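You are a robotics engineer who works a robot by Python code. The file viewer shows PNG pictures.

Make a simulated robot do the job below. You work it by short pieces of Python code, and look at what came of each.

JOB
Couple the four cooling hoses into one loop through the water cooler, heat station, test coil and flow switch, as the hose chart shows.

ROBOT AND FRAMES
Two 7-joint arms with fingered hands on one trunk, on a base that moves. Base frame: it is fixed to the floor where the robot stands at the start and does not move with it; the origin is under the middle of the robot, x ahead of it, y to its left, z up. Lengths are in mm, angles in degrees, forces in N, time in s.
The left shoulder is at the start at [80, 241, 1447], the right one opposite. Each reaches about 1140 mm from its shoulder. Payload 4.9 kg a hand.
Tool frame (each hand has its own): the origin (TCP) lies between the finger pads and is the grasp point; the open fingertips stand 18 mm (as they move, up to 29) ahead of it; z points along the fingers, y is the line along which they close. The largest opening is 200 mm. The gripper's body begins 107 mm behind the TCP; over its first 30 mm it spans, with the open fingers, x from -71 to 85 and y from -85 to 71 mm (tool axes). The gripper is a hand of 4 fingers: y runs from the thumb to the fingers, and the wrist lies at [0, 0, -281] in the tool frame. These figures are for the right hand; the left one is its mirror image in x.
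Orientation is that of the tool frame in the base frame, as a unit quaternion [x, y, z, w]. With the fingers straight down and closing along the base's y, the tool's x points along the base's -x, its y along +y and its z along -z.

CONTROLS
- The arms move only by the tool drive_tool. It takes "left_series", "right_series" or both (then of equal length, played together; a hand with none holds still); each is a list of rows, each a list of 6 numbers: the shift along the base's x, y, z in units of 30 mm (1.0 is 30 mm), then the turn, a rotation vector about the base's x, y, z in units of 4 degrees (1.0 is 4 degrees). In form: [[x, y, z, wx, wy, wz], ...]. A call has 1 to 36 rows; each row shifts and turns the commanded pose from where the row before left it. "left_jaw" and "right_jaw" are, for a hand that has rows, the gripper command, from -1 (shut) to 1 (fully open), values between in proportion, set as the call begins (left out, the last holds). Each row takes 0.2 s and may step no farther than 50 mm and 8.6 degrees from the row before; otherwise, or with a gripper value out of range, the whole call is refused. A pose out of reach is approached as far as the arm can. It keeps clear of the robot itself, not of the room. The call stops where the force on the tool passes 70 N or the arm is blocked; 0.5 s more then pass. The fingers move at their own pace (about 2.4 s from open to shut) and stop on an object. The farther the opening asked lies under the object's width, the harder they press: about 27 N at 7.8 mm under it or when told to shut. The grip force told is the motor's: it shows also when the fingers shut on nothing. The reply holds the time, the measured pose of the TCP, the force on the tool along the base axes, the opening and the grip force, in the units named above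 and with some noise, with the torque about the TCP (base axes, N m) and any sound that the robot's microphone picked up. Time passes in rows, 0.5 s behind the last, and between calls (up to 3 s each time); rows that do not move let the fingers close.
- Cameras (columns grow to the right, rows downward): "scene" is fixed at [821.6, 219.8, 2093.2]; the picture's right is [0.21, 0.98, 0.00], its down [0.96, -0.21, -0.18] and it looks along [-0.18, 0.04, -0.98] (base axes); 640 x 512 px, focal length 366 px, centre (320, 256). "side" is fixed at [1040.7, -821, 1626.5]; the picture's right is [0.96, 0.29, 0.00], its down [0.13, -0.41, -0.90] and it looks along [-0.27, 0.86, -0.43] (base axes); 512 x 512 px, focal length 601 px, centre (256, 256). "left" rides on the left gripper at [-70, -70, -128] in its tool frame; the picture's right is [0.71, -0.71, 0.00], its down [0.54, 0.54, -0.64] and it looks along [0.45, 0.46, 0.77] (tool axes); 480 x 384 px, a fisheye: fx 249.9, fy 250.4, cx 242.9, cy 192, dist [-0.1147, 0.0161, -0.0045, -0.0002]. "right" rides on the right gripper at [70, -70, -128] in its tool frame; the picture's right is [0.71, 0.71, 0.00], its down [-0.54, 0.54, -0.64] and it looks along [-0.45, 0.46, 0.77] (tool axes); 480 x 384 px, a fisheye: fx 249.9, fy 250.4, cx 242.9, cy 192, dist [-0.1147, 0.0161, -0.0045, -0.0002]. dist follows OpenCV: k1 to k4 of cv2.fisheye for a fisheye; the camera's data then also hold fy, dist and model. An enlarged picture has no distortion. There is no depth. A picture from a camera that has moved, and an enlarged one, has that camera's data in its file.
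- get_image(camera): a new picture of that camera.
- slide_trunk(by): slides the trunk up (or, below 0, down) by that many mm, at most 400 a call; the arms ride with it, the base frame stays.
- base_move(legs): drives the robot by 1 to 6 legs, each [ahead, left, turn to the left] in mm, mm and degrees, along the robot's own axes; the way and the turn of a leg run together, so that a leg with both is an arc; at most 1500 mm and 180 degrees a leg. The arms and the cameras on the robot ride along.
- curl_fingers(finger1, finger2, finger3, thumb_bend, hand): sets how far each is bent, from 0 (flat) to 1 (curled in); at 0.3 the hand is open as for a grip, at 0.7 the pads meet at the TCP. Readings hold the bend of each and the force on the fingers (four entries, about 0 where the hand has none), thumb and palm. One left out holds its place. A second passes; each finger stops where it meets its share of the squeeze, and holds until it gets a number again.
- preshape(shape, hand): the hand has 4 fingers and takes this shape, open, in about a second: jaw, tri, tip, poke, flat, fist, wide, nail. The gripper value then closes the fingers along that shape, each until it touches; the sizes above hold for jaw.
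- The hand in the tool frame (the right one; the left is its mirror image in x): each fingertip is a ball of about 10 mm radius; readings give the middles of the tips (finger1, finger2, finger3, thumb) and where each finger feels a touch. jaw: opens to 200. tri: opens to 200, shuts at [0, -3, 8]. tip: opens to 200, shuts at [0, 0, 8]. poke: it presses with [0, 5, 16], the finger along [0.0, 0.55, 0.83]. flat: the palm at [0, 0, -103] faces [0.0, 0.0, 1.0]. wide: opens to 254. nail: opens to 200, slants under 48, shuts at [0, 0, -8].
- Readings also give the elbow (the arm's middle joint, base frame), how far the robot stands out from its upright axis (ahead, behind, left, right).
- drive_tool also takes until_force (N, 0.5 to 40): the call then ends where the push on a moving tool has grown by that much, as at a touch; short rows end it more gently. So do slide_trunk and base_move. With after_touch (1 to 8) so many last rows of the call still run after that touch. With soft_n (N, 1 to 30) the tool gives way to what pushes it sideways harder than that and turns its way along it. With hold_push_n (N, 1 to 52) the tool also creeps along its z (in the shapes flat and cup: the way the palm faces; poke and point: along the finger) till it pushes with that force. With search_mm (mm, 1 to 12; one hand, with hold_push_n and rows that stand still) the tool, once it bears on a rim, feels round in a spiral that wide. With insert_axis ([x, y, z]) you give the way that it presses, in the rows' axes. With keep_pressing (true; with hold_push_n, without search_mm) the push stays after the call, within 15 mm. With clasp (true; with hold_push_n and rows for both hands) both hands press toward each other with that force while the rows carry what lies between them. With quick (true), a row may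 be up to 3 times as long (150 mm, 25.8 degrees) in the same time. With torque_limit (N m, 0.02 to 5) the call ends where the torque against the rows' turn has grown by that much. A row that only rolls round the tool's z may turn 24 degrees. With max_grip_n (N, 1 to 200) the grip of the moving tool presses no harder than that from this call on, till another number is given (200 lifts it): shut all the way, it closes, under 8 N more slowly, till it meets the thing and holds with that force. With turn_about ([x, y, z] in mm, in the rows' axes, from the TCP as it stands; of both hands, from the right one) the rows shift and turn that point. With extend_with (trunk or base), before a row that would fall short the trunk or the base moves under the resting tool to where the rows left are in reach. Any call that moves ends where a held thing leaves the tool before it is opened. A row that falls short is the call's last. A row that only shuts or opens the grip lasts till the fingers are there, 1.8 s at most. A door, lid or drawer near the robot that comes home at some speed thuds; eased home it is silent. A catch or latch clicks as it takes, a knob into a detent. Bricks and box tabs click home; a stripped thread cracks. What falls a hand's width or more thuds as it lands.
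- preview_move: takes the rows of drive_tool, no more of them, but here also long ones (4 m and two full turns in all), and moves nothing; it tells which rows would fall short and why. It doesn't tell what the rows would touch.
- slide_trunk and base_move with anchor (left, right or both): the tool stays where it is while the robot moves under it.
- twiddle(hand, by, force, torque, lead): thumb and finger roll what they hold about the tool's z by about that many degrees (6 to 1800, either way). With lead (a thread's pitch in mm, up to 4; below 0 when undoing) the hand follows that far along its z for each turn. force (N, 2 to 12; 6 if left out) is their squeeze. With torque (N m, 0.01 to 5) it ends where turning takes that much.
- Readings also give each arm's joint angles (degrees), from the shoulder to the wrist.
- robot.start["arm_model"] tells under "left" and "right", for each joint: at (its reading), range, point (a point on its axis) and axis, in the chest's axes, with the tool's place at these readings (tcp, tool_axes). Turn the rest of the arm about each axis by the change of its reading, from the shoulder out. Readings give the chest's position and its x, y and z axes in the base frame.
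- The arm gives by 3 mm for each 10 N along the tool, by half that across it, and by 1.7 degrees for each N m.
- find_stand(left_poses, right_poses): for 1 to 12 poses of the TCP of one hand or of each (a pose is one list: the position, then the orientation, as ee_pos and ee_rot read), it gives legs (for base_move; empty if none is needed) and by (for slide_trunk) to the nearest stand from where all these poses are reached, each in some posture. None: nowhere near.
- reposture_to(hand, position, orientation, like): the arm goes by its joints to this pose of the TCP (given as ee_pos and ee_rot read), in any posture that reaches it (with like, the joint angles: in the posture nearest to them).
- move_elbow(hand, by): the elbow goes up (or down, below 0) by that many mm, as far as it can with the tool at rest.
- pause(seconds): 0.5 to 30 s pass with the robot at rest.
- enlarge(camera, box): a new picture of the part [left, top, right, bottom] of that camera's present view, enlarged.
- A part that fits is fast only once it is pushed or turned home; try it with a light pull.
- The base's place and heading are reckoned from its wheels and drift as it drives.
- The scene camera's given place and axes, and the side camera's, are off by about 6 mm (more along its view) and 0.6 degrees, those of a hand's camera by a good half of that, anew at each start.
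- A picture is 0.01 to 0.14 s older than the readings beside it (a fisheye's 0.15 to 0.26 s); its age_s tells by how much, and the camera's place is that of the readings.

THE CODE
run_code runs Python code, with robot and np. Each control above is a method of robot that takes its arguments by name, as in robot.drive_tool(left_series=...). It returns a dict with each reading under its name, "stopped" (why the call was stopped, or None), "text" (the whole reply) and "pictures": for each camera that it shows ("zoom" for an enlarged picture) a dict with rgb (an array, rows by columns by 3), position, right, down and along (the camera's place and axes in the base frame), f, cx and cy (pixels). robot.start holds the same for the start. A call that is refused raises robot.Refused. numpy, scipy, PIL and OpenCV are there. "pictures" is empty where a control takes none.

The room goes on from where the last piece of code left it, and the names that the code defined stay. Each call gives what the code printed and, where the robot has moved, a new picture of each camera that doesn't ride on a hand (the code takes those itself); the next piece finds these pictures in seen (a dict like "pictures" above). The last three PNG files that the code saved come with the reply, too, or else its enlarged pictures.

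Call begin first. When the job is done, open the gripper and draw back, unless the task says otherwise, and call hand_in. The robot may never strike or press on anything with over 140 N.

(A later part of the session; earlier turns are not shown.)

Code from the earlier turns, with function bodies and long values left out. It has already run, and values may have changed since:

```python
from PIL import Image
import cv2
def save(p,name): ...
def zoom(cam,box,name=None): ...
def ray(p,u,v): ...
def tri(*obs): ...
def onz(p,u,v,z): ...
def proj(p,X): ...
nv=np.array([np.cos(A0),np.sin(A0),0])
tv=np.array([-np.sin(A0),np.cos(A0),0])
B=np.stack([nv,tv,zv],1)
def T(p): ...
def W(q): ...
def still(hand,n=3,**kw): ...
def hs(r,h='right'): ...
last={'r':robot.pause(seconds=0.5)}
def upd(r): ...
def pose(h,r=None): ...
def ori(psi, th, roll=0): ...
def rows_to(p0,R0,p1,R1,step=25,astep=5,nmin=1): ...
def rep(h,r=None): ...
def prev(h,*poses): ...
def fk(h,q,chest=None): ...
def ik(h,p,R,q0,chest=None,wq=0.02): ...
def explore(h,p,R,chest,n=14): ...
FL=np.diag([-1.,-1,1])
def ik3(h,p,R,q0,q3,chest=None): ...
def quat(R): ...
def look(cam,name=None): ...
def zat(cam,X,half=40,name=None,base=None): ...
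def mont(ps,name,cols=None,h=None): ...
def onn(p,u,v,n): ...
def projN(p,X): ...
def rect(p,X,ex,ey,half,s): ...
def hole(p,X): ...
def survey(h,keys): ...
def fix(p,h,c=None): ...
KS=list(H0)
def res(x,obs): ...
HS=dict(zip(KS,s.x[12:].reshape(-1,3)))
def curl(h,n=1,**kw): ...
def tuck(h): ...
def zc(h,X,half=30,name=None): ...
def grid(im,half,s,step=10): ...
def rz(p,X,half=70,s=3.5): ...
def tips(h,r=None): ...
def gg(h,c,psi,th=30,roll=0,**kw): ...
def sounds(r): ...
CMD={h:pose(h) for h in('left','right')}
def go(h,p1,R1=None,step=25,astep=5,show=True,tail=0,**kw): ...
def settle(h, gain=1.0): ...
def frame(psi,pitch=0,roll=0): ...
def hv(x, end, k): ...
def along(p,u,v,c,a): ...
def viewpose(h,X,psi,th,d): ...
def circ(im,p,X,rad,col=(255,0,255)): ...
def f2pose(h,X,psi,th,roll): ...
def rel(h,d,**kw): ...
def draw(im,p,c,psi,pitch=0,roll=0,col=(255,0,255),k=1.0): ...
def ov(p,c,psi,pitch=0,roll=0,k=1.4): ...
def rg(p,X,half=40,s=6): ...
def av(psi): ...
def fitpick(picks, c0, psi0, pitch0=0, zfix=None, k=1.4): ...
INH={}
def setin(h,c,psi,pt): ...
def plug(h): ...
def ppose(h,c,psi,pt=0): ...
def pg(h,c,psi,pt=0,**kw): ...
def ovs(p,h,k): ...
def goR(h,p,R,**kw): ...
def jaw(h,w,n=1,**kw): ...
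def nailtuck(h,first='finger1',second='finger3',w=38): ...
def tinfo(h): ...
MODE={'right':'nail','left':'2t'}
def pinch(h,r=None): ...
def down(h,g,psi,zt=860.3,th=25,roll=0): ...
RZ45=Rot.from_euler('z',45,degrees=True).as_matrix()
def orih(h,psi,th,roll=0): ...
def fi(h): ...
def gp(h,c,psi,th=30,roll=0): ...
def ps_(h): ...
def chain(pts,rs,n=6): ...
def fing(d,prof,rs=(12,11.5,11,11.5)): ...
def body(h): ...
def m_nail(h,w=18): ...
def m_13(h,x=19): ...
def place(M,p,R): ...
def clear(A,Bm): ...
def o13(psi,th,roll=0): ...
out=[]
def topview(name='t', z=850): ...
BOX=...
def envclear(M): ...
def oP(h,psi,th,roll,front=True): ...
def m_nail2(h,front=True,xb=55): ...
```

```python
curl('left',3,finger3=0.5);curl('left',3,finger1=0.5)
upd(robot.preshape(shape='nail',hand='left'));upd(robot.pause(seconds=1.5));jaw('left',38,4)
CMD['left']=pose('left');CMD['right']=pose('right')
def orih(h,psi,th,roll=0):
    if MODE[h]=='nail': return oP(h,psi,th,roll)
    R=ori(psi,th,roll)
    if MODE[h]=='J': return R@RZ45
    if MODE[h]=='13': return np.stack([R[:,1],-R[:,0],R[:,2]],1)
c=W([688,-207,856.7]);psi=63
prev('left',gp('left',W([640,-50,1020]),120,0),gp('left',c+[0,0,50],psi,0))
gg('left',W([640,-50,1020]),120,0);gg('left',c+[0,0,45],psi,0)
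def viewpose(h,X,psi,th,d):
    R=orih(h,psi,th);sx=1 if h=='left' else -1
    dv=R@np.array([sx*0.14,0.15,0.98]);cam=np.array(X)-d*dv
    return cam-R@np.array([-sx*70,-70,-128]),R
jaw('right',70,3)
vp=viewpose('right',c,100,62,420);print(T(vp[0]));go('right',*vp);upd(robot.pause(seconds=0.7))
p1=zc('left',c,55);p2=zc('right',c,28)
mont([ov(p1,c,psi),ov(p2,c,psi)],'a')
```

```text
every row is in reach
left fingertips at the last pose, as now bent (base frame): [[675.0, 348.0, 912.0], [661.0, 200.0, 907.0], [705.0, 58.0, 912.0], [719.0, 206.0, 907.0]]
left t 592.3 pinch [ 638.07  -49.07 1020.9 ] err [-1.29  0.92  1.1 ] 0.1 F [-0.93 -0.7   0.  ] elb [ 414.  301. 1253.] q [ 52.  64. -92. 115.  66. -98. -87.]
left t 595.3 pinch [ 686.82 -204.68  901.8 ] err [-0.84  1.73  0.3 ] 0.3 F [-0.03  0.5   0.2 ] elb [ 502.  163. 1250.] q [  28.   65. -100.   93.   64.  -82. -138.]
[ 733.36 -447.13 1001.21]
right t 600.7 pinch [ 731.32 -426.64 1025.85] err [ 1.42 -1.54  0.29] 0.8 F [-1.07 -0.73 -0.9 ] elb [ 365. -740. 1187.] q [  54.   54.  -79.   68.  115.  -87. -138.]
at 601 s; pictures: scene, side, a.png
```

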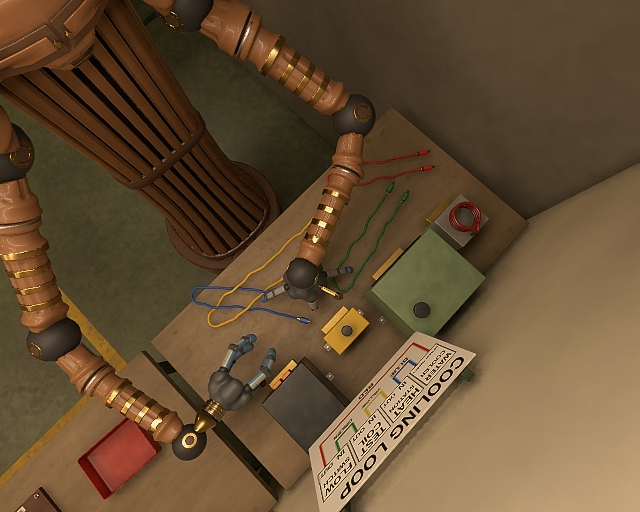

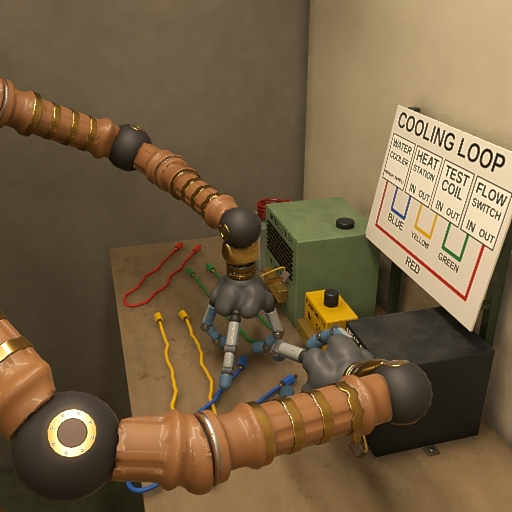

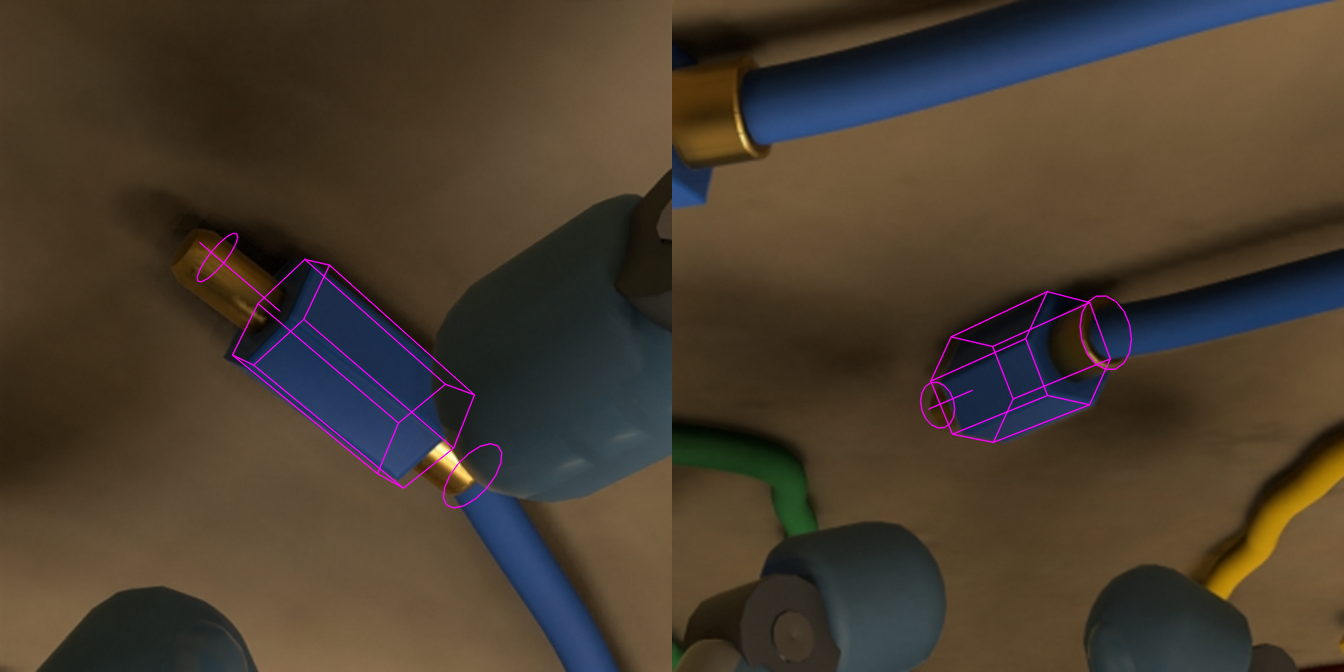

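```python
c,psi,pt=fitpick([(p1,472,476,-24),(p1,206,262,24),(p2,1104-672,334,-24),(p2,938-672,408,24)],c,psi)
def ps_(h):
    r=last['r'];i,j=fi(h);tc=r.get(h+'_touch')
    print(h,'tips',r[h+'_fingertips'][i],r[h+'_fingertips'][j],'F',r[h+'_finger forces'],'w',r[h+'_gripper_width'],'touch',tc,'ext',T(r.get(h+'_mean force',r[h+'_ft_force'])))
def drv(h,rows,**kw):
    r=upd(robot.drive_tool(**{h+'_series':rows},**kw));sounds(r);return r
def nailpick(h,c,psi,s=-4,th=0):
    g=c+s*av(psi)
    gg(h,[g[0],g[1],885],psi,th,step=10,show=False);settle(h,0.7)
    gg(h,[g[0],g[1],867],psi,th,step=4,tail=1,show=False);settle(h,0.5)
    r=rel(h,[0,0,-12],step=1.2,until_force=2.5,show=False);upd(robot.pause(seconds=0.5));ps_(h);print(tips(h)[:,2].round(1),'off',T(pinch(h)-g))
    drv(h,[[0]*6]*4,hold_push_n=3);ps_(h);print(tips(h)[:,2].round(1))
    drv(h,[[0]*6]*8,**{h+'_jaw':-1},hold_push_n=3,max_grip_n=5);CMD[h]=pose(h);ps_(h);print(tips(h)[:,2].round(1))
nailpick('left',c,psi)
rel('left',[0,0,16],step=4,tail=2,show=False);ps_('left')
drv('left',[[0]*6]*8,left_jaw=-1,max_grip_n=200);ps_('left')
upd(robot.pause(seconds=2));ps_('left')
c2=c+[0,0,15]
p1=zc('left',c2,55);p2=zc('right',c2,28)
mont([ov(p1,c2,psi),ov(p2,c2,psi)],'a')
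```

```text
fit [ 688.06 -205.94  857.12] [63.95  0.11] res 0.68
settle [-0.35  0.75 -0.7 ] -> [ 0.12  0.56 -0.4 ] 0.12
settle [2.78 0.98 1.8 ] -> [-1.33 -0.4   0.3 ] 0.12
  >> ["stopped in row 8 (left hand): the force on the tool changed by as much as was asked; the commanded pose now lies on the row's line, as far along as the tool got"]
left tips [-0.2, 29.2, -8.3] [-0.5, -28.1, -7.3] F [0.0, 0.1, 0.0, 0.0, 0.0, 0.0] w 38.8 touch None ext [-0.46 -0.23 -0.16]
[863.7 858.6 864.  857.6] off [-0.63  0.68  0.98]
left tips [-0.2, 29.2, -8.3] [-0.5, -28.1, -7.3] F [0.0, 1.3, 0.0, 0.0, 1.6, 0.0] w 38.8 touch [None, [0.4, 27.5, 0.9], None, [0.7, -27.8, 1.2]] ext [ 0.4  -0.14  2.59]
[863.3 858.2 863.6 857.2]
left tips [-0.4, 17.1, -8.9] [-0.2, -16.5, -7.7] F [3.7, 3.4, 3.6, 0.1, 3.4, 0.0] w 16.9 touch [[-136.0, 0.2, 2.9], [0.0, 9.8, -7.6], [134.5, 0.0, 3.0], [-0.2, -8.7, -6.4]] ext [-0.02 -0.05  3.68]
[858.3 861.7 857.6 860.5]
left tips [-0.4, 17.1, -8.9] [-0.2, -16.5, -7.7] F [0.0, 3.6, 0.0, 0.0, 3.4, 0.1] w 16.9 touch [None, [-0.3, 10.2, -7.6], None, [0.4, -9.2, -6.8]] ext [0.03 0.01 0.17]
left tips [0.1, 15.6, -8.9] [0.3, -15.3, -9.2] F [0.5, 20.9, 0.4, 0.0, 20.0, 0.1] w 15.3 touch [[-117.3, 0.5, 14.7], [-0.1, 9.8, -8.0], [117.0, 0.2, 15.0], [0.4, -9.2, -7.2]] ext [-0.02  0.01  0.24]
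left tips [0.1, 15.6, -8.9] [0.3, -15.3, -9.2] F [0.4, 20.9, 0.5, 0.1, 20.0, 0.0] w 15.3 touch [[-116.6, -0.3, 15.2], [0.8, 10.2, -8.5], [116.3, -0.5, 14.8], [0.3, -9.5, -6.9]] ext [-0.18 -0.    0.62]
at 617 s; pictures: scene, side, a.png
```

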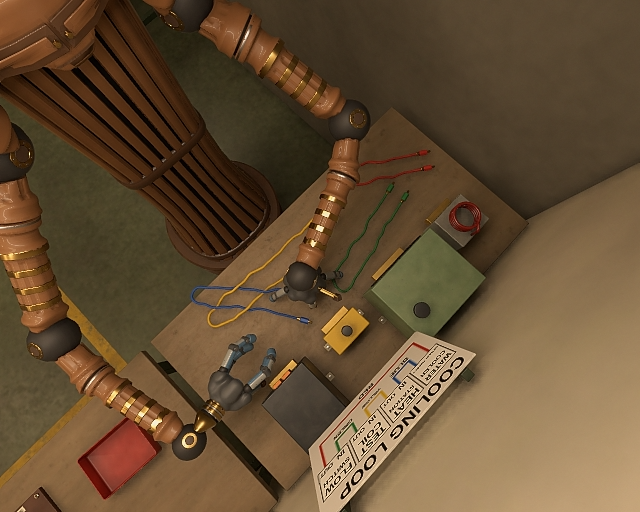

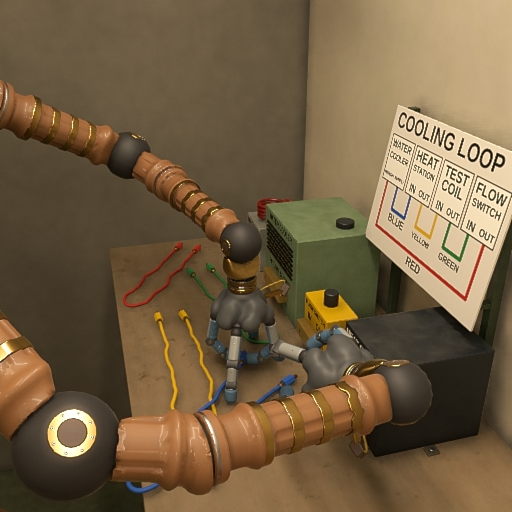

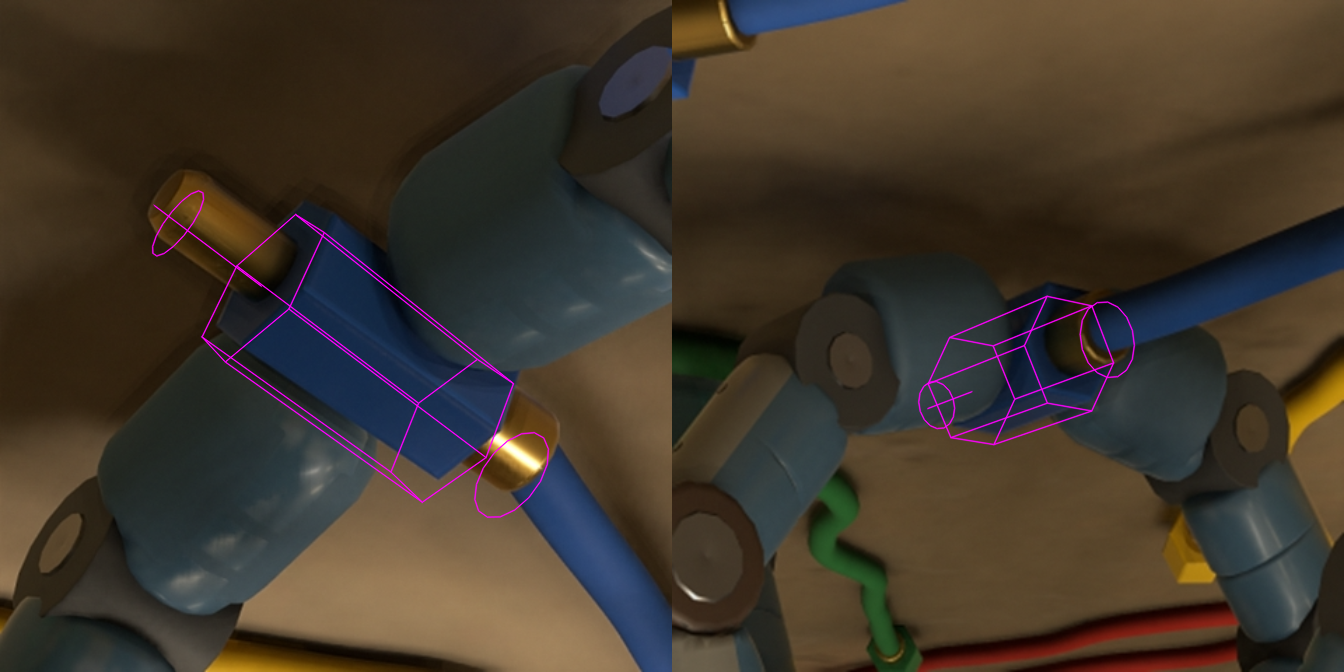

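```python
hs(last['r'],'left')
rel('left',[0,0,12],step=4,tail=4,show=False);hs(last['r'],'left')
curl('left',1,finger1=0,finger3=0);hs(last['r'],'left');ps_('left')
upd(robot.pause(seconds=2));hs(last['r'],'left');ps_('left')
```

```text
nail [0.26, 0.73, 0.25, 0.62] [[-117.5, -0.2, 6.6], [0.1, 15.6, -8.9], [116.9, 0.2, 6.2], [0.3, -15.3, -9.2]] [0.4, 20.9, 0.5, 0.1, 20.0, 0.0] w 15.3 F 26.5
nail [0.26, 0.73, 0.26, 0.62] [[-115.7, 0.2, 6.2], [0.1, 15.6, -8.9], [115.8, 0.8, 5.9], [0.3, -15.3, -9.2]] [0.0, 21.0, 0.0, 0.0, 19.9, 0.0] w 15.3 F 27.5
fingers [0.11, 0.73, 0.12, 0.62] [[-138.2, -0.1, -8.9], [0.1, 15.6, -8.9], [136.7, -0.3, -7.7], [0.3, -15.3, -9.2]] [0.1, 21.0, 0.1, 0.0, 19.9, 0.0] w 123.9 F 20.3
left tips [0.1, 15.6, -8.9] [0.3, -15.3, -9.2] F [0.1, 21.0, 0.1, 0.0, 19.9, 0.0] w 123.9 touch [None, [0.3, 10.0, -8.3], None, [0.3, -8.7, -7.2]] ext [-0.15 -0.25 -0.49]
fingers [0.1, 0.73, 0.01, 0.62] [[-138.4, 0.1, -9.7], [0.1, 15.6, -8.9], [140.7, 0.4, -10.5], [0.3, -15.3, -9.2]] [0.0, 21.1, 0.0, 0.1, 19.9, 0.1] w 124.4 F 20.2
left tips [0.1, 15.6, -8.9] [0.3, -15.3, -9.2] F [0.0, 21.1, 0.0, 0.1, 19.9, 0.1] w 124.4 touch [None, [-0.3, 10.3, -8.5], None, [1.0, -8.7, -7.0]] ext [-0.16 -0.56 -0.26]
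at 621 s; pictures: scene, side
```

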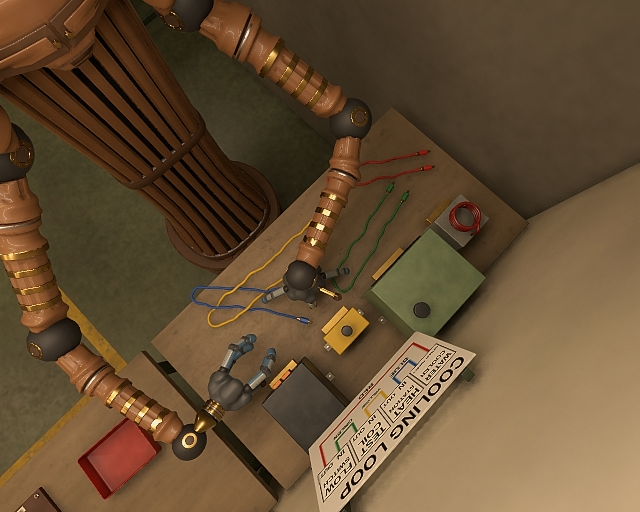

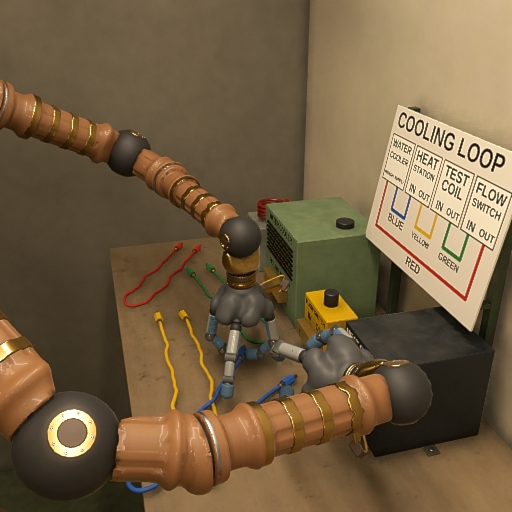

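```python
def setin(h,c,psi,pt):
    p,R=pose(h);INH[h]=(R.T@(c-p),R.T@frame(psi,pt));a=INH[h][1][:,0]
    print('in hand',INH[h][0],a,'lean',np.degrees(np.arctan2(a[2],abs(a[0]))).round(1))
def lean_pose(h,th,s=4,z=-7):
    # plug pose in the tool for a given lean
    f=-1 if h=='left' else 1;a=np.array([f*np.cos(np.radians(th)),0,np.sin(np.radians(th))]);return np.array([0,0,z])+s*a,a
def ovh(p,h,th=None,k=1.4):
    pp,R=pose(h);c_,a_=(INH[h][0],INH[h][1][:,0]) if th is None else lean_pose(h,th)
    a=T(R@a_);return ov(p,pp+R@c_,np.degrees(np.arctan2(a[1],a[0])),np.degrees(np.arcsin(a[2])),k=k)
vp=viewpose('right',W([680,-230,950]),95,70,480);print(T(vp[0]));go('right',*vp)
gg('left',W([680,-225,940]),60,0,0,step=10)
gg('left',W([675,-230,950]),58,0,-75,step=10,astep=4);ps_('left')
ims=[ovh(zc('left',pinch('left'),70),'left',0,1)]
drv('left',[[0]*6]*6,left_jaw=-1,max_grip_n=3);ps_('left');hs(last['r'],'left')
for th in(20,40,55):
    gg('left',W([675,-230,950]),58,th,-75,astep=3,tail=2);ps_('left')
    ims.append(ovh(zc('left',pinch('left'),70),'left',0,1))
ims.append(zc('right',pinch('left'),80));mont(ims,'a',3)
```

```text
[ 711.41 -550.04 1067.64]
right t 623.0 pinch [ 710.56 -531.19 1096.61] err [0.24 0.01 1.86] 0.6 F [ 0.2  -0.61 -0.1 ] elb [ 315. -781. 1194.] q [  64.   54.  -75.   70.  122.  -94. -137.]
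left t 624.6 pinch [ 679.25 -223.81  938.05] err [-0.55  1.25 -3.  ] 0.4 F [ 0.47  0.17 -0.3 ] elb [ 512.  155. 1263.] q [  27.   66.  -97.   95.   66.  -85. -138.]
left t 628.9 pinch [ 672.6  -228.77  947.21] err [-1.04  0.59 -3.03] 0.2 F [-1.49 -0.46 -1.1 ] elb [ 212.  250. 1079.] q [  78.   37. -130.  113.  -36.  -28. -113.]
left tips [0.1, 15.6, -9.8] [0.3, -15.3, -9.2] F [0.0, 19.0, 0.2, 0.0, 18.3, 0.0] w 124.3 touch [None, [0.3, 9.8, -6.8], None, [0.3, -8.8, -6.9]] ext [-1.49 -0.46 -1.1 ]
left tips [-0.3, 17.4, -8.2] [0.0, -17.2, -8.6] F [0.0, 2.6, 0.1, 0.1, 2.1, 0.1] w 15.3 touch [None, [0.6, 8.8, -5.0], None, [-0.3, -9.6, -5.2]] ext [-0.12 -0.03 -0.26]
nail [0.14, 0.73, 0.15, 0.62] [[-133.2, 0.8, -3.2], [-0.3, 17.4, -8.2], [131.2, -0.7, -2.8], [0.0, -17.2, -8.6]] [0.0, 2.6, 0.1, 0.1, 2.1, 0.1] w 15.3 F 3.4
left t 632.2 pinch [ 672.79 -229.43  944.96] err [-1.54  0.17 -4.35] 0.2 F [-0.08 -0.31 -0.8 ] elb [ 178.  169. 1029.] q [  83.   24. -136.  112.  -52.  -49. -112.]
left tips [-0.3, 17.4, -8.2] [-0.1, -15.7, -8.9] F [0.1, 1.9, 0.0, 0.1, 1.6, 0.1] w 15.6 touch [None, [0.5, 9.2, -4.4], None, [0.2, -9.2, -4.7]] ext [-0.48 -0.01 -0.72]
left t 634.4 pinch [ 672.87 -228.24  946.67] err [-1.34  1.61 -3.61] 0.3 F [-0.19 -0.47 -0.7 ] elb [ 179.   80. 1004.] q [  74.   13. -130.  104.  -65.  -68. -110.]
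left tips [-0.4, 15.6, -8.7] [-0.1, -15.7, -8.9] F [0.1, 1.7, 0.0, 0.0, 1.3, 0.1] w 15.0 touch [None, [1.3, 9.0, -3.2], None, [-3.3, -8.0, -1.5]] ext [-0.26 -0.39 -0.59]
left t 636.2 pinch [ 672.48 -228.33  947.32] err [-1.93  1.77 -2.51] 0.3 F [-0.67  0.08 -0.5 ] elb [ 152.  -20. 1000.] q [  72.   -1. -120.   94.  -80.  -74. -109.]
left tips [0.0, 15.9, -8.2] [-0.1, -15.4, -8.9] F [0.0, 2.0, 0.1, 0.0, 1.2, 0.1] w 14.6 touch [None, [-1.1, 9.4, -2.9], None, [-3.6, -8.6, -1.4]] ext [-0.17 -0.38 -0.28]
at 636 s; pictures: scene, side, a.png
```

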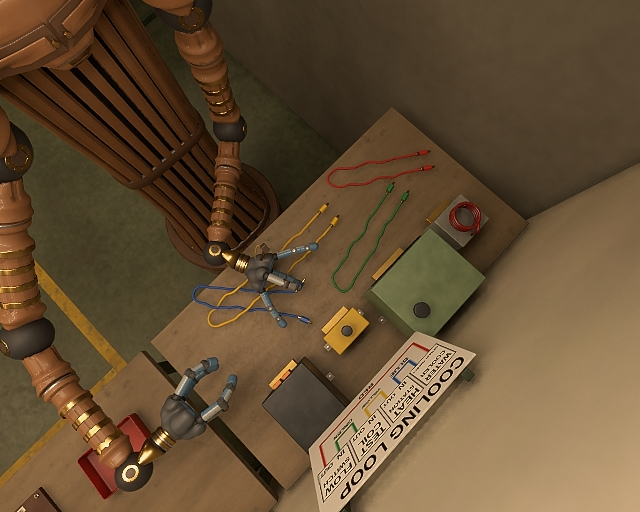

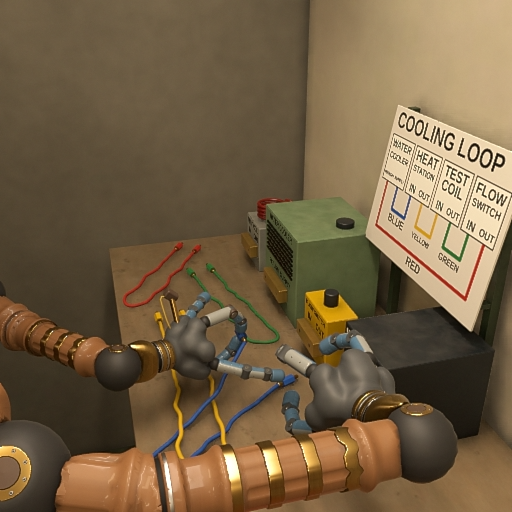

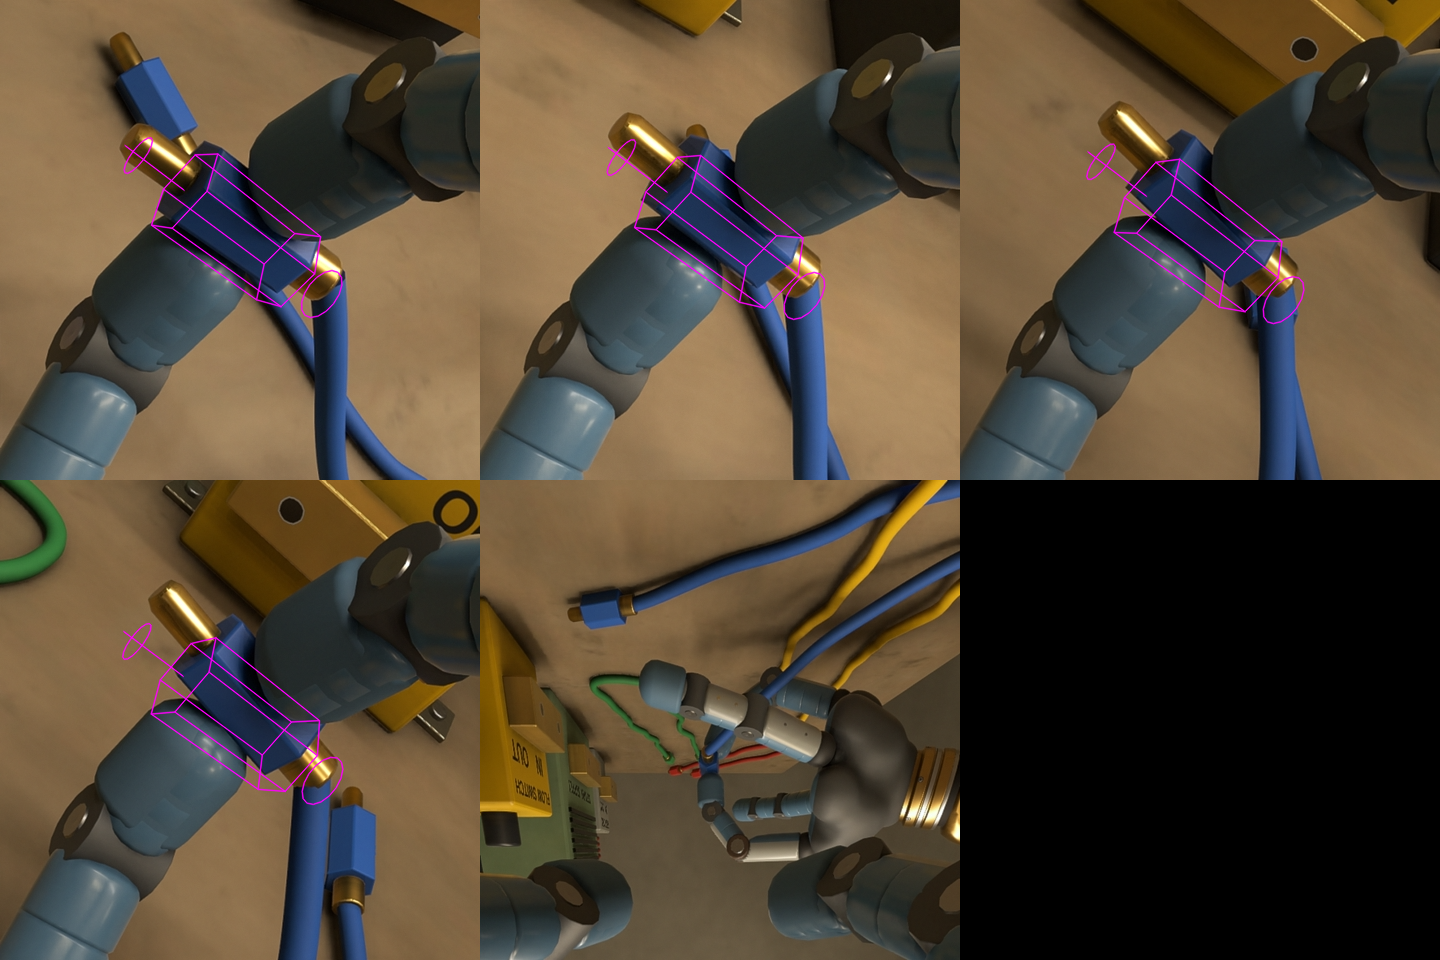

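```python
drv('left',[[0]*6]*3,left_jaw=-1,max_grip_n=5);ps_('left')
gg('left',W([675,-230,945]),58,5,-60,astep=4);ps_('left')
gg('left',W([680,-220,900]),60,3,0,astep=4);ps_('left')
gg('left',W([684,-212,872]),62,1,0,step=5);ps_('left');print(tips('left')[:,2].round(1))
ims=[ovh(zc('left',pinch('left'),70),'left',0,1)]
rel('left',[0,0,-12],step=1.5,until_force=2,show=False);ps_('left');print(tips('left')[:,2].round(1))
jaw('left',36,4);rel('left',[0,0,30],step=8,show=False);upd(robot.pause(seconds=0.6))
c=W([686,-209,857]);psi=62
p1=zc('left',c,55);p2=zc('right',c,24)
mont([ov(p1,c,psi),ov(p2,c,psi)],'a')
```

```text
left tips [0.0, 15.9, -8.2] [-0.1, -15.4, -8.9] F [0.1, 3.8, 0.1, 0.1, 2.9, 0.0] w 13.9 touch [None, [-2.3, 9.1, -3.2], None, [-2.4, -8.4, -1.7]] ext [-0.36 -0.63 -0.24]
left t 640.4 pinch [ 671.13 -228.51  939.76] err [-3.37  1.17 -5.32] 0.1 F [-0.84  0.54 -0.8 ] elb [ 261.  244. 1082.] q [  68.   38. -123.  118.  -14.  -50. -129.]
left tips [0.0, 15.9, -8.2] [-0.1, -15.4, -8.9] F [0.0, 3.5, 0.0, 0.0, 3.1, 0.0] w 13.2 touch [None, [1.1, 8.7, -2.4], None, [-1.5, -8.8, -1.3]] ext [-0.84  0.54 -0.8 ]
left t 644.0 pinch [ 679.33 -220.16  895.49] err [-0.97 -0.04 -5.51] 0.2 F [ 0.83  0.18 -0.7 ] elb [ 463.  136. 1172.] q [  27.   52.  -88.   93.   49.  -94. -145.]
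left tips [-0.1, 14.7, -9.1] [-0.1, -15.4, -8.9] F [0.0, 3.6, 0.0, 0.0, 3.7, 0.0] w 12.4 touch [None, [-0.6, 8.6, -0.5], None, [1.4, -8.1, -2.1]] ext [ 0.83  0.18 -0.7 ]
left t 645.6 pinch [ 682.26 -211.01  869.2 ] err [-1.3   0.76 -3.1 ] 0.8 F [-0.17  0.47  5.3 ] elb [ 451.  138. 1160.] q [  29.   50.  -88.   90.   49.  -91. -146.]
left tips [0.3, 16.3, -7.7] [-0.1, -15.4, -8.9] F [2.3, 3.6, 3.4, 0.1, 3.4, 0.0] w 11.9 touch [[-122.0, -0.9, 10.5], [-0.8, 9.3, -0.8], [122.4, 1.3, 9.8], [-0.3, -7.6, -2.9]] ext [-0.17  0.47  5.3 ]
[857.8 868.5 857.6 869.9]
  >> ["stopped in row 2 (left hand): the force on the tool changed by as much as was asked; the commanded pose now lies on the row's line, as far along as the tool got"]
left tips [0.3, 16.3, -7.7] [-0.1, -15.4, -8.9] F [0.7, 3.6, 2.4, 0.1, 3.4, 0.0] w 11.9 touch [[-122.3, 0.0, 11.4], [-1.0, 9.2, -1.4], [122.9, -0.6, 10.3], [0.2, -7.8, -2.6]] ext [ 0.17 -0.11  2.9 ]
[857.3 867.8 856.4 869.2]
at 650 s; pictures: scene, side, a.png
```

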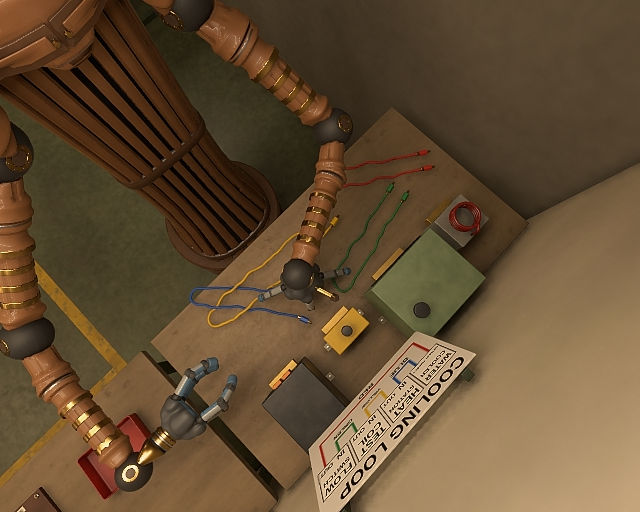

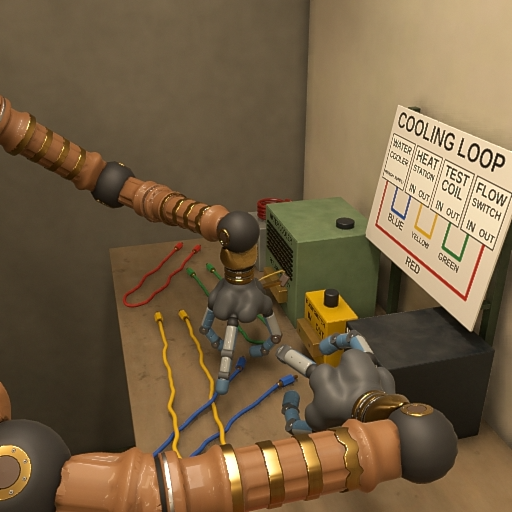

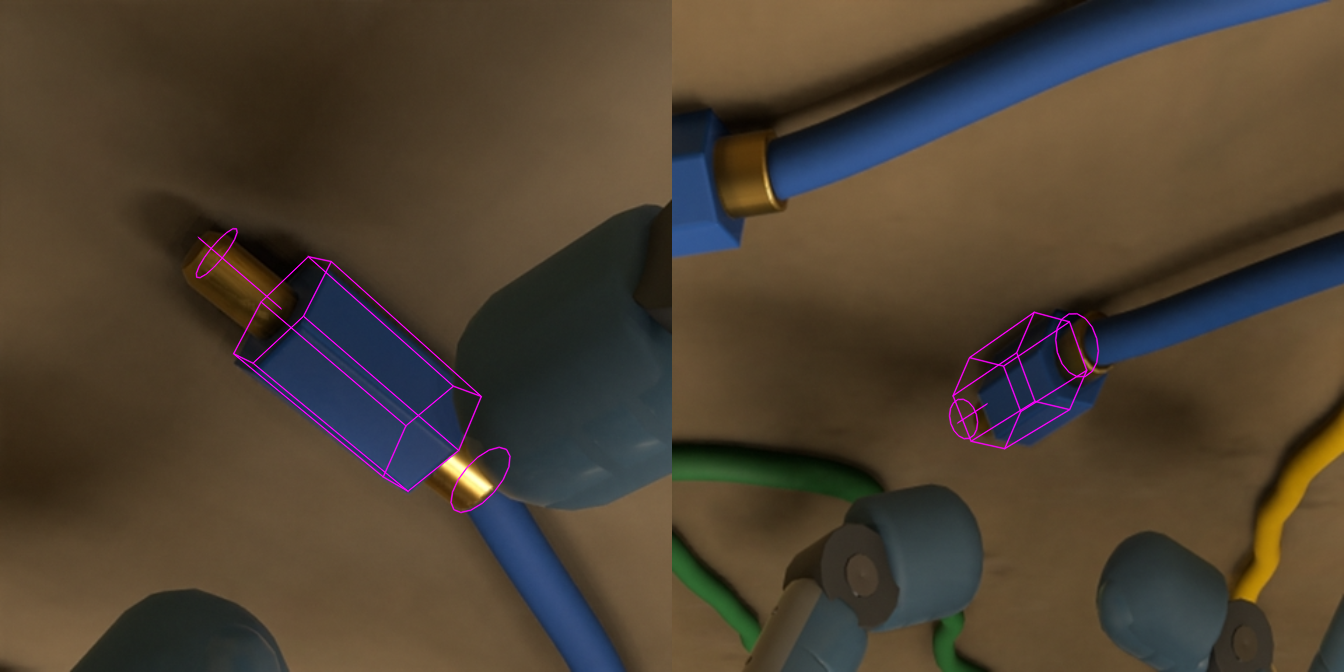

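```python
c,psi,pt=fitpick([(p1,474,482,-24),(p1,216,268,24),(p2,1092-672,342,-24),(p2,980-672,420,24)],c,psi,zfix=857)
def nailpick(h,c,psi,s=-4,th=0,F=12):
    g=c+s*av(psi)
    gg(h,[g[0],g[1],885],psi,th,step=10,show=False);settle(h,0.7)
    gg(h,[g[0],g[1],867],psi,th,step=4,tail=1,show=False);settle(h,0.5)
    r=rel(h,[0,0,-14],step=1.2,until_force=2.5,show=False)
    drv(h,[[0]*6]*3,hold_push_n=3);print('tips z',tips(h)[:,2].round(1),'off',T(pinch(h)-g),last['r'][h+'_finger forces'])
    drv(h,[[0]*6]*8,**{h+'_jaw':-1},hold_push_n=3,max_grip_n=5);CMD[h]=pose(h)
    rel(h,[0,0,22],step=6,show=False);ps_(h)
    drv(h,[[0]*6]*5,**{h+'_jaw':-1},max_grip_n=F);ps_(h)
nailpick('left',c,psi,F=14)
upd(robot.preshape(shape='nail',hand='right'));upd(robot.pause(seconds=1));jaw('right',38,2);MODE['right']='nail';CMD['right']=pose('right')
gg('left',W([670,-240,945]),50,0,0,step=10,show=False)
PV=W([650,-290,965]);gg('left',PV,10,0,-75,step=10,astep=4);ps_('left')
def postpose(hb,X,head):
    # far splayed finger of hand hb, tool upright, pointing along 'head'
    R=ori(head,0) if hb=='right' else ori(head,0)@FL
    tip=np.array(last['r'][hb+'_fingertips'][2]);return np.array(X)-R@tip,R
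def postpt(h,gap):
    p,R=pose(h);a=R@np.array([-1. if h=='left' else 1,0,0]);return pinch(h)+R[:,2]*(1.5+5.6+11+gap)-19*a
settle('left',0.7)
go('right',*postpose('right',postpt('left',60)+[0,0,30],120));go('right',*postpose('right',postpt('left',10),120),step=10);settle('right',0.7)
upd(robot.pause(seconds=0.5));print(T(tips('right')[2]),T(postpt('left',10)),T(pinch('left')))
mont([ovh(zc('left',pinch('left'),70),'left',0),ovh(zc('right',pinch('left'),40),'left',0)],'a')
```

```text
fit [ 683.46 -208.69  856.77] [62.39  0.79] res 0.75
settle [-0.19  0.68  1.5 ] -> [0.66 1.08 0.4 ] 0.29
settle [ 1.46 -0.99 -0.9 ] -> [-0.66  0.15 -0.1 ] 0.29
  >> ["stopped in row 9 (left hand): the force on the tool changed by as much as was asked; the commanded pose now lies on the row's line, as far along as the tool got"]
tips z [864.5 860.  863.7 859.4] off [-1.07  0.73  2.93] [0.1, 1.4, 0.1, 0.0, 2.8, 0.0]
left tips [-0.3, 17.8, -8.1] [-0.1, -16.4, -8.2] F [0.1, 3.4, 0.1, 0.1, 3.3, 0.0] w 15.9 touch [None, [0.0, 9.9, -7.0], None, [0.1, -9.3, -6.8]] ext [ 0.23  1.28 -0.4 ]
left tips [0.4, 17.4, -9.5] [0.5, -15.3, -8.8] F [0.0, 10.8, 0.0, 0.0, 10.5, 0.0] w 14.9 touch [None, [0.3, 10.1, -6.3], None, [0.0, -8.8, -7.3]] ext [-0.4  -0.23 -0.17]
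left t 674.9 pinch [ 648.21 -289.02  961.95] err [-1.09 -0.3  -2.33] 0.1 F [ 0.52  0.98 -0.4 ] elb [ 468.  266. 1297.] q [  41.   74. -132.   98.   45.   22. -166.]
left tips [0.4, 17.4, -9.5] [0.5, -15.3, -8.8] F [0.0, 10.5, 0.0, 0.1, 10.5, 0.0] w 14.8 touch [None, [0.0, 9.7, -8.0], None, [-0.3, -8.8, -6.1]] ext [ 0.52  0.98 -0.4 ]
settle [-0.62 -0.13 -2.83] -> [-1.03 -0.58 -0.53] 0.25
right t 680.4 pinch [ 715.96 -492.41  969.5 ] err [0.41 0.24 0.69] 0.3 F [ 0.64 -0.3  -0.5 ] elb [ 409. -771. 1291.] q [  52.   70.  -98.   99.   69.  -85. -162.]
right t 681.9 pinch [ 704.79 -443.89  951.7 ] err [-2.18  0.   -0.19] 0.2 F [-0.45  0.77  1.  ] elb [ 422. -748. 1274.] q [  48.   68.  -99.   99.   67.  -85. -157.]
settle [-2.25 -0.3  -0.19] -> [-0.06 -0.41  0.11] 0.18
[ 634.28 -318.2   956.77] [ 634.4  -318.11  956.69] [ 648.25 -288.    963.92]
at 684 s; pictures: scene, side, a.png
```

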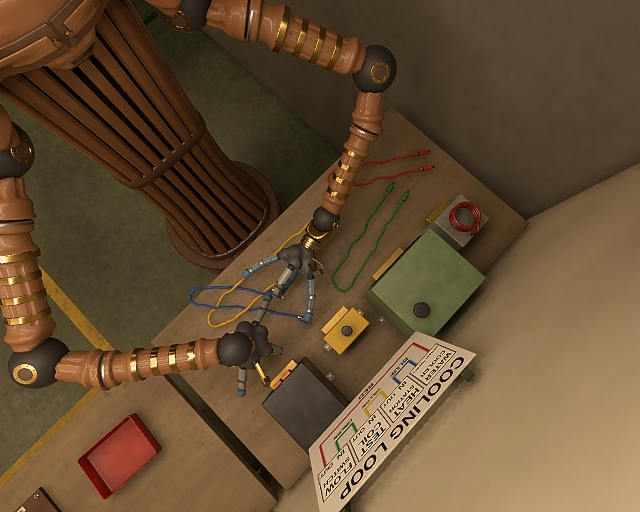

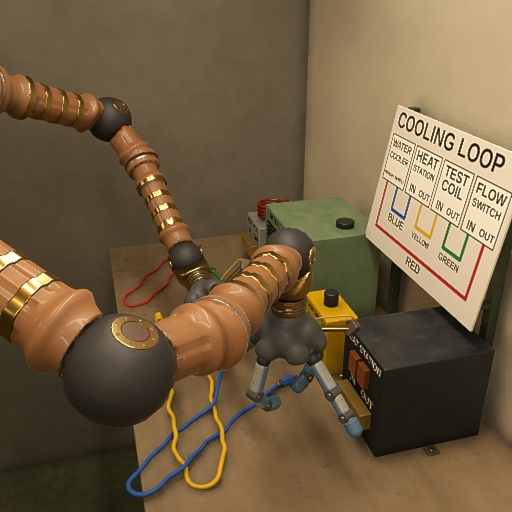

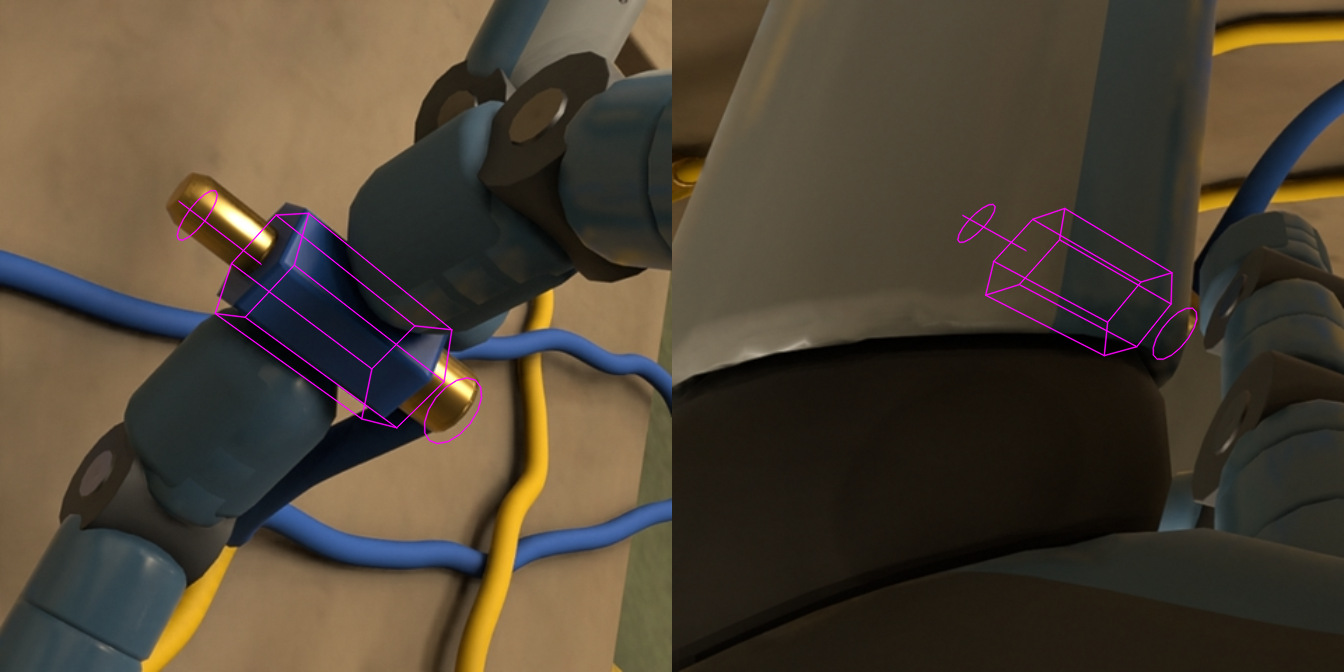

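```python
prev('left',gp('left',PV,10,45,-75))
X1=postpt('left',-4);r=go('right',*postpose('right',X1,120),step=1.5,until_force=1.5);print(last['r']['right_finger forces'],last['r'].get('right_touch'),T(tips('right')[2]-postpt('left',0)))
ims=[ovh(zc('left',pinch('left'),70),'left',0,1)]
for th in(15,30):
    gg('left',PV,10,th,-75,astep=2,tail=2);ps_('left');print('  post',last['r']['right_finger forces'])
    ims.append(ovh(zc('left',pinch('left'),70),'left',th,1))
mont(ims,'a')
```

```text
every row is in reach
left fingertips at the last pose, as now bent (base frame): [[725.0, 223.0, 982.0], [700.0, 113.0, 948.0], [711.0, -5.0, 940.0], [705.0, 106.0, 979.0]]
right t 686.3 pinch [ 704.86 -430.33  957.8 ] err [0.27 0.14 2.34] 0.2 F [ 0.34 -0.94  0.8 ] elb [ 428. -744. 1278.] q [  47.   68.  -98.  100.   67.  -86. -155.]
[0.1, 0.0, 0.9, 0.0, 0.0, 0.0] [None, None, [-149.2, -6.2, -13.3], None] [-0.46 -0.05  0.5 ]
left t 688.6 pinch [ 648.82 -287.33  963.93] err [-0.37  1.97 -0.9 ] 0.4 F [0.75 4.64 2.5 ] elb [ 337.  293. 1168.] q [  59.   54. -122.  106.   31.   -0. -170.]
left tips [0.5, 16.1, -9.0] [0.5, -15.3, -8.8] F [0.1, 12.4, 0.1, 0.0, 12.7, 0.1] w 14.8 touch [None, [0.2, 10.3, -7.8], None, [0.4, -9.5, -6.1]] ext [0.22 4.21 1.84]
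  post [0.0, 0.1, 4.5, 0.0, 0.0, 0.1]
left t 691.2 pinch [ 648.55 -289.45  964.56] err [-0.52  0.06 -0.21] 0.4 F [0.55 4.89 1.4 ] elb [ 222.  242. 1074.] q [  76.   36. -125.  111.    2.  -13. -161.]
left tips [0.5, 16.1, -9.0] [0.5, -15.3, -8.8] F [0.0, 12.8, 0.0, 0.0, 15.4, 0.1] w 14.2 touch [None, [-0.4, 9.4, -6.2], None, [-0.2, -9.1, -5.1]] ext [0.87 3.92 1.25]
  post [0.0, 0.0, 4.3, 0.1, 0.1, 0.0]
at 691 s; pictures: scene, side, a.png
```

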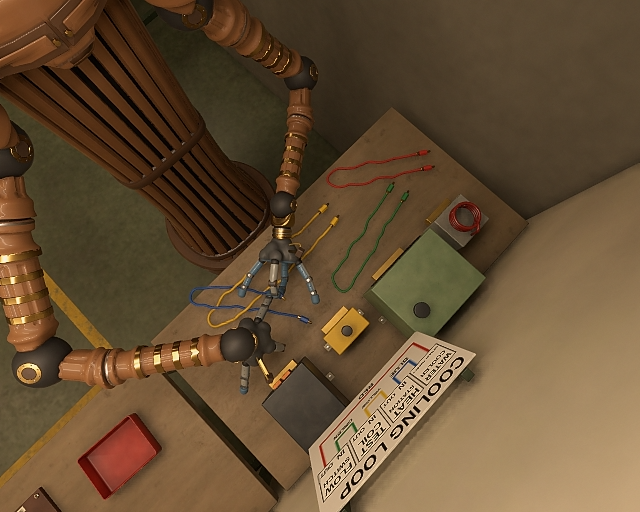

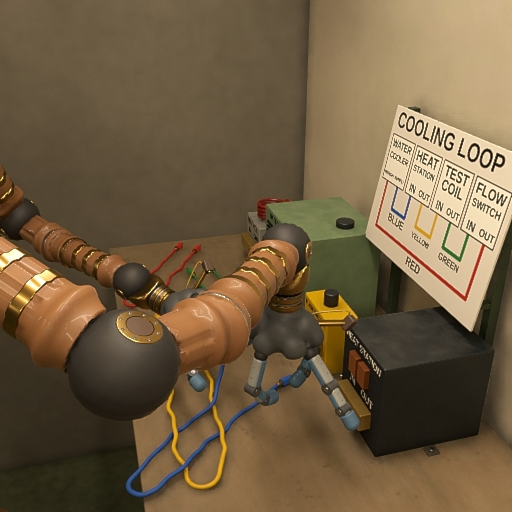

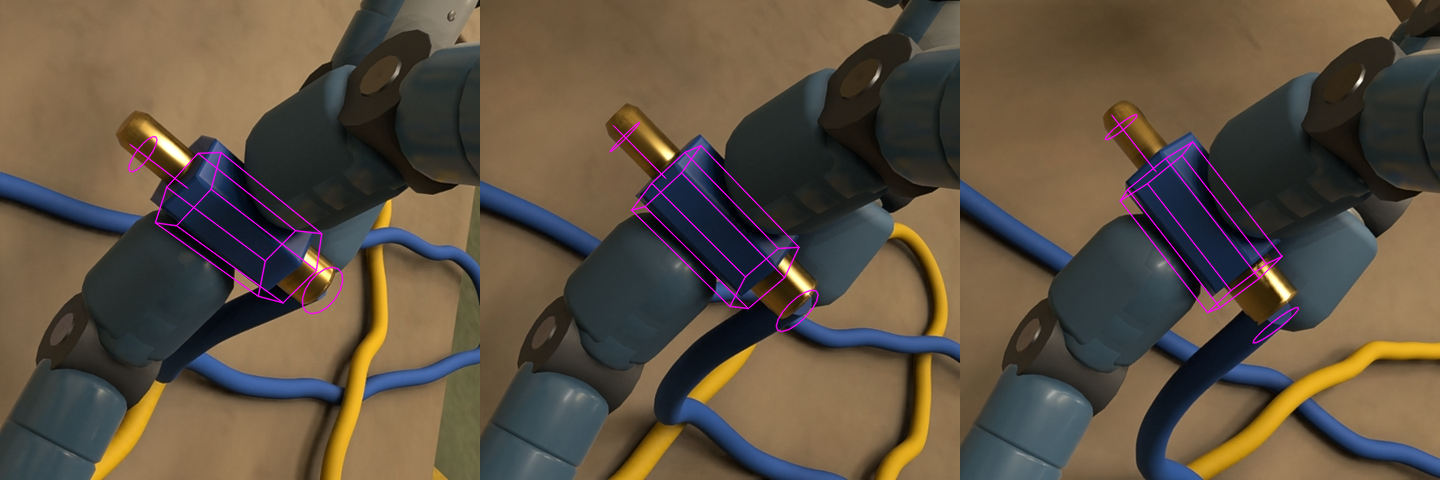

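```python
gg('left',PV,10,46,-75,astep=2,tail=2);ps_('left')
rel('right',[10,-60,15],step=10,show=False)
drv('left',[[0]*6]*5,left_jaw=-1,max_grip_n=200);ps_('left')
curl('left',1,finger3=0,finger1=0);upd(robot.pause(seconds=1));hs(last['r'],'left')
vp=viewpose('right',pinch('left'),75,60,400)
def viewpose(h,X,psi,th,d):
    R=ori(psi,th) if h=='right' else ori(psi,th)@FL;sx=1 if h=='left' else -1
    dv=R@np.array([sx*0.14,0.15,0.98]);cam=np.array(X)-d*dv
    return cam-R@np.array([-sx*70,-70,-128]),R
vp=viewpose('right',pinch('left'),90,50,420);print(T(vp[0]));prev('right',vp)
go('right',*vp);upd(robot.pause(seconds=0.6))
p1=zc('left',pinch('left'),60);p2=zc('right',pinch('left'),28)
mont([ovh(p1,'left',42),ovh(p2,'left',42)],'a')
```

```text
left t 693.7 pinch [ 647.5  -289.85  962.49] err [-2.13 -1.36 -2.16] 0.5 F [ 1.43  0.74 -0.1 ] elb [ 136.  161. 1023.] q [  98.   23. -142.  113.  -31.  -21. -145.]
left tips [-1.0, 16.4, -9.1] [-0.8, -14.8, -9.0] F [0.0, 10.9, 0.0, 0.0, 10.9, 0.0] w 12.7 touch [None, [-2.4, 9.0, -5.1], None, [0.1, -7.9, -5.5]] ext [1.03 0.85 0.27]
left tips [-1.3, 16.6, -8.6] [-0.8, -14.8, -9.0] F [0.0, 21.0, 0.0, 0.1, 21.3, 0.0] w 12.5 touch [None, [-3.4, 8.6, -2.9], None, [-0.6, -8.5, -2.3]] ext [0.44 0.54 0.36]
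fingers [0.08, 0.73, 0.04, 0.63] [[-138.6, 0.1, -9.7], [-1.3, 16.6, -8.6], [140.6, -0.5, -10.2], [-0.8, -14.8, -9.0]] [0.0, 21.8, 0.1, 0.0, 22.5, 0.1] w 124.9 F 21.4
[ 640.67 -500.05 1153.44]
every row is in reach
right fingertips at the last pose, as now bent (base frame): [[868.0, -158.0, 1052.0], [789.0, -91.0, 1160.0], [764.0, 1.0, 1274.0], [838.0, -59.0, 1160.0]]
right t 701.8 pinch [ 643.47 -507.02 1159.03] err [ 2.68 -1.09  0.46] 0.2 F [0.52 0.26 0.8 ] elb [ 258. -827. 1219.] q [  74.   58.  -77.  106.  106.  -86. -151.]
at 702 s; pictures: scene, side, a.png
```

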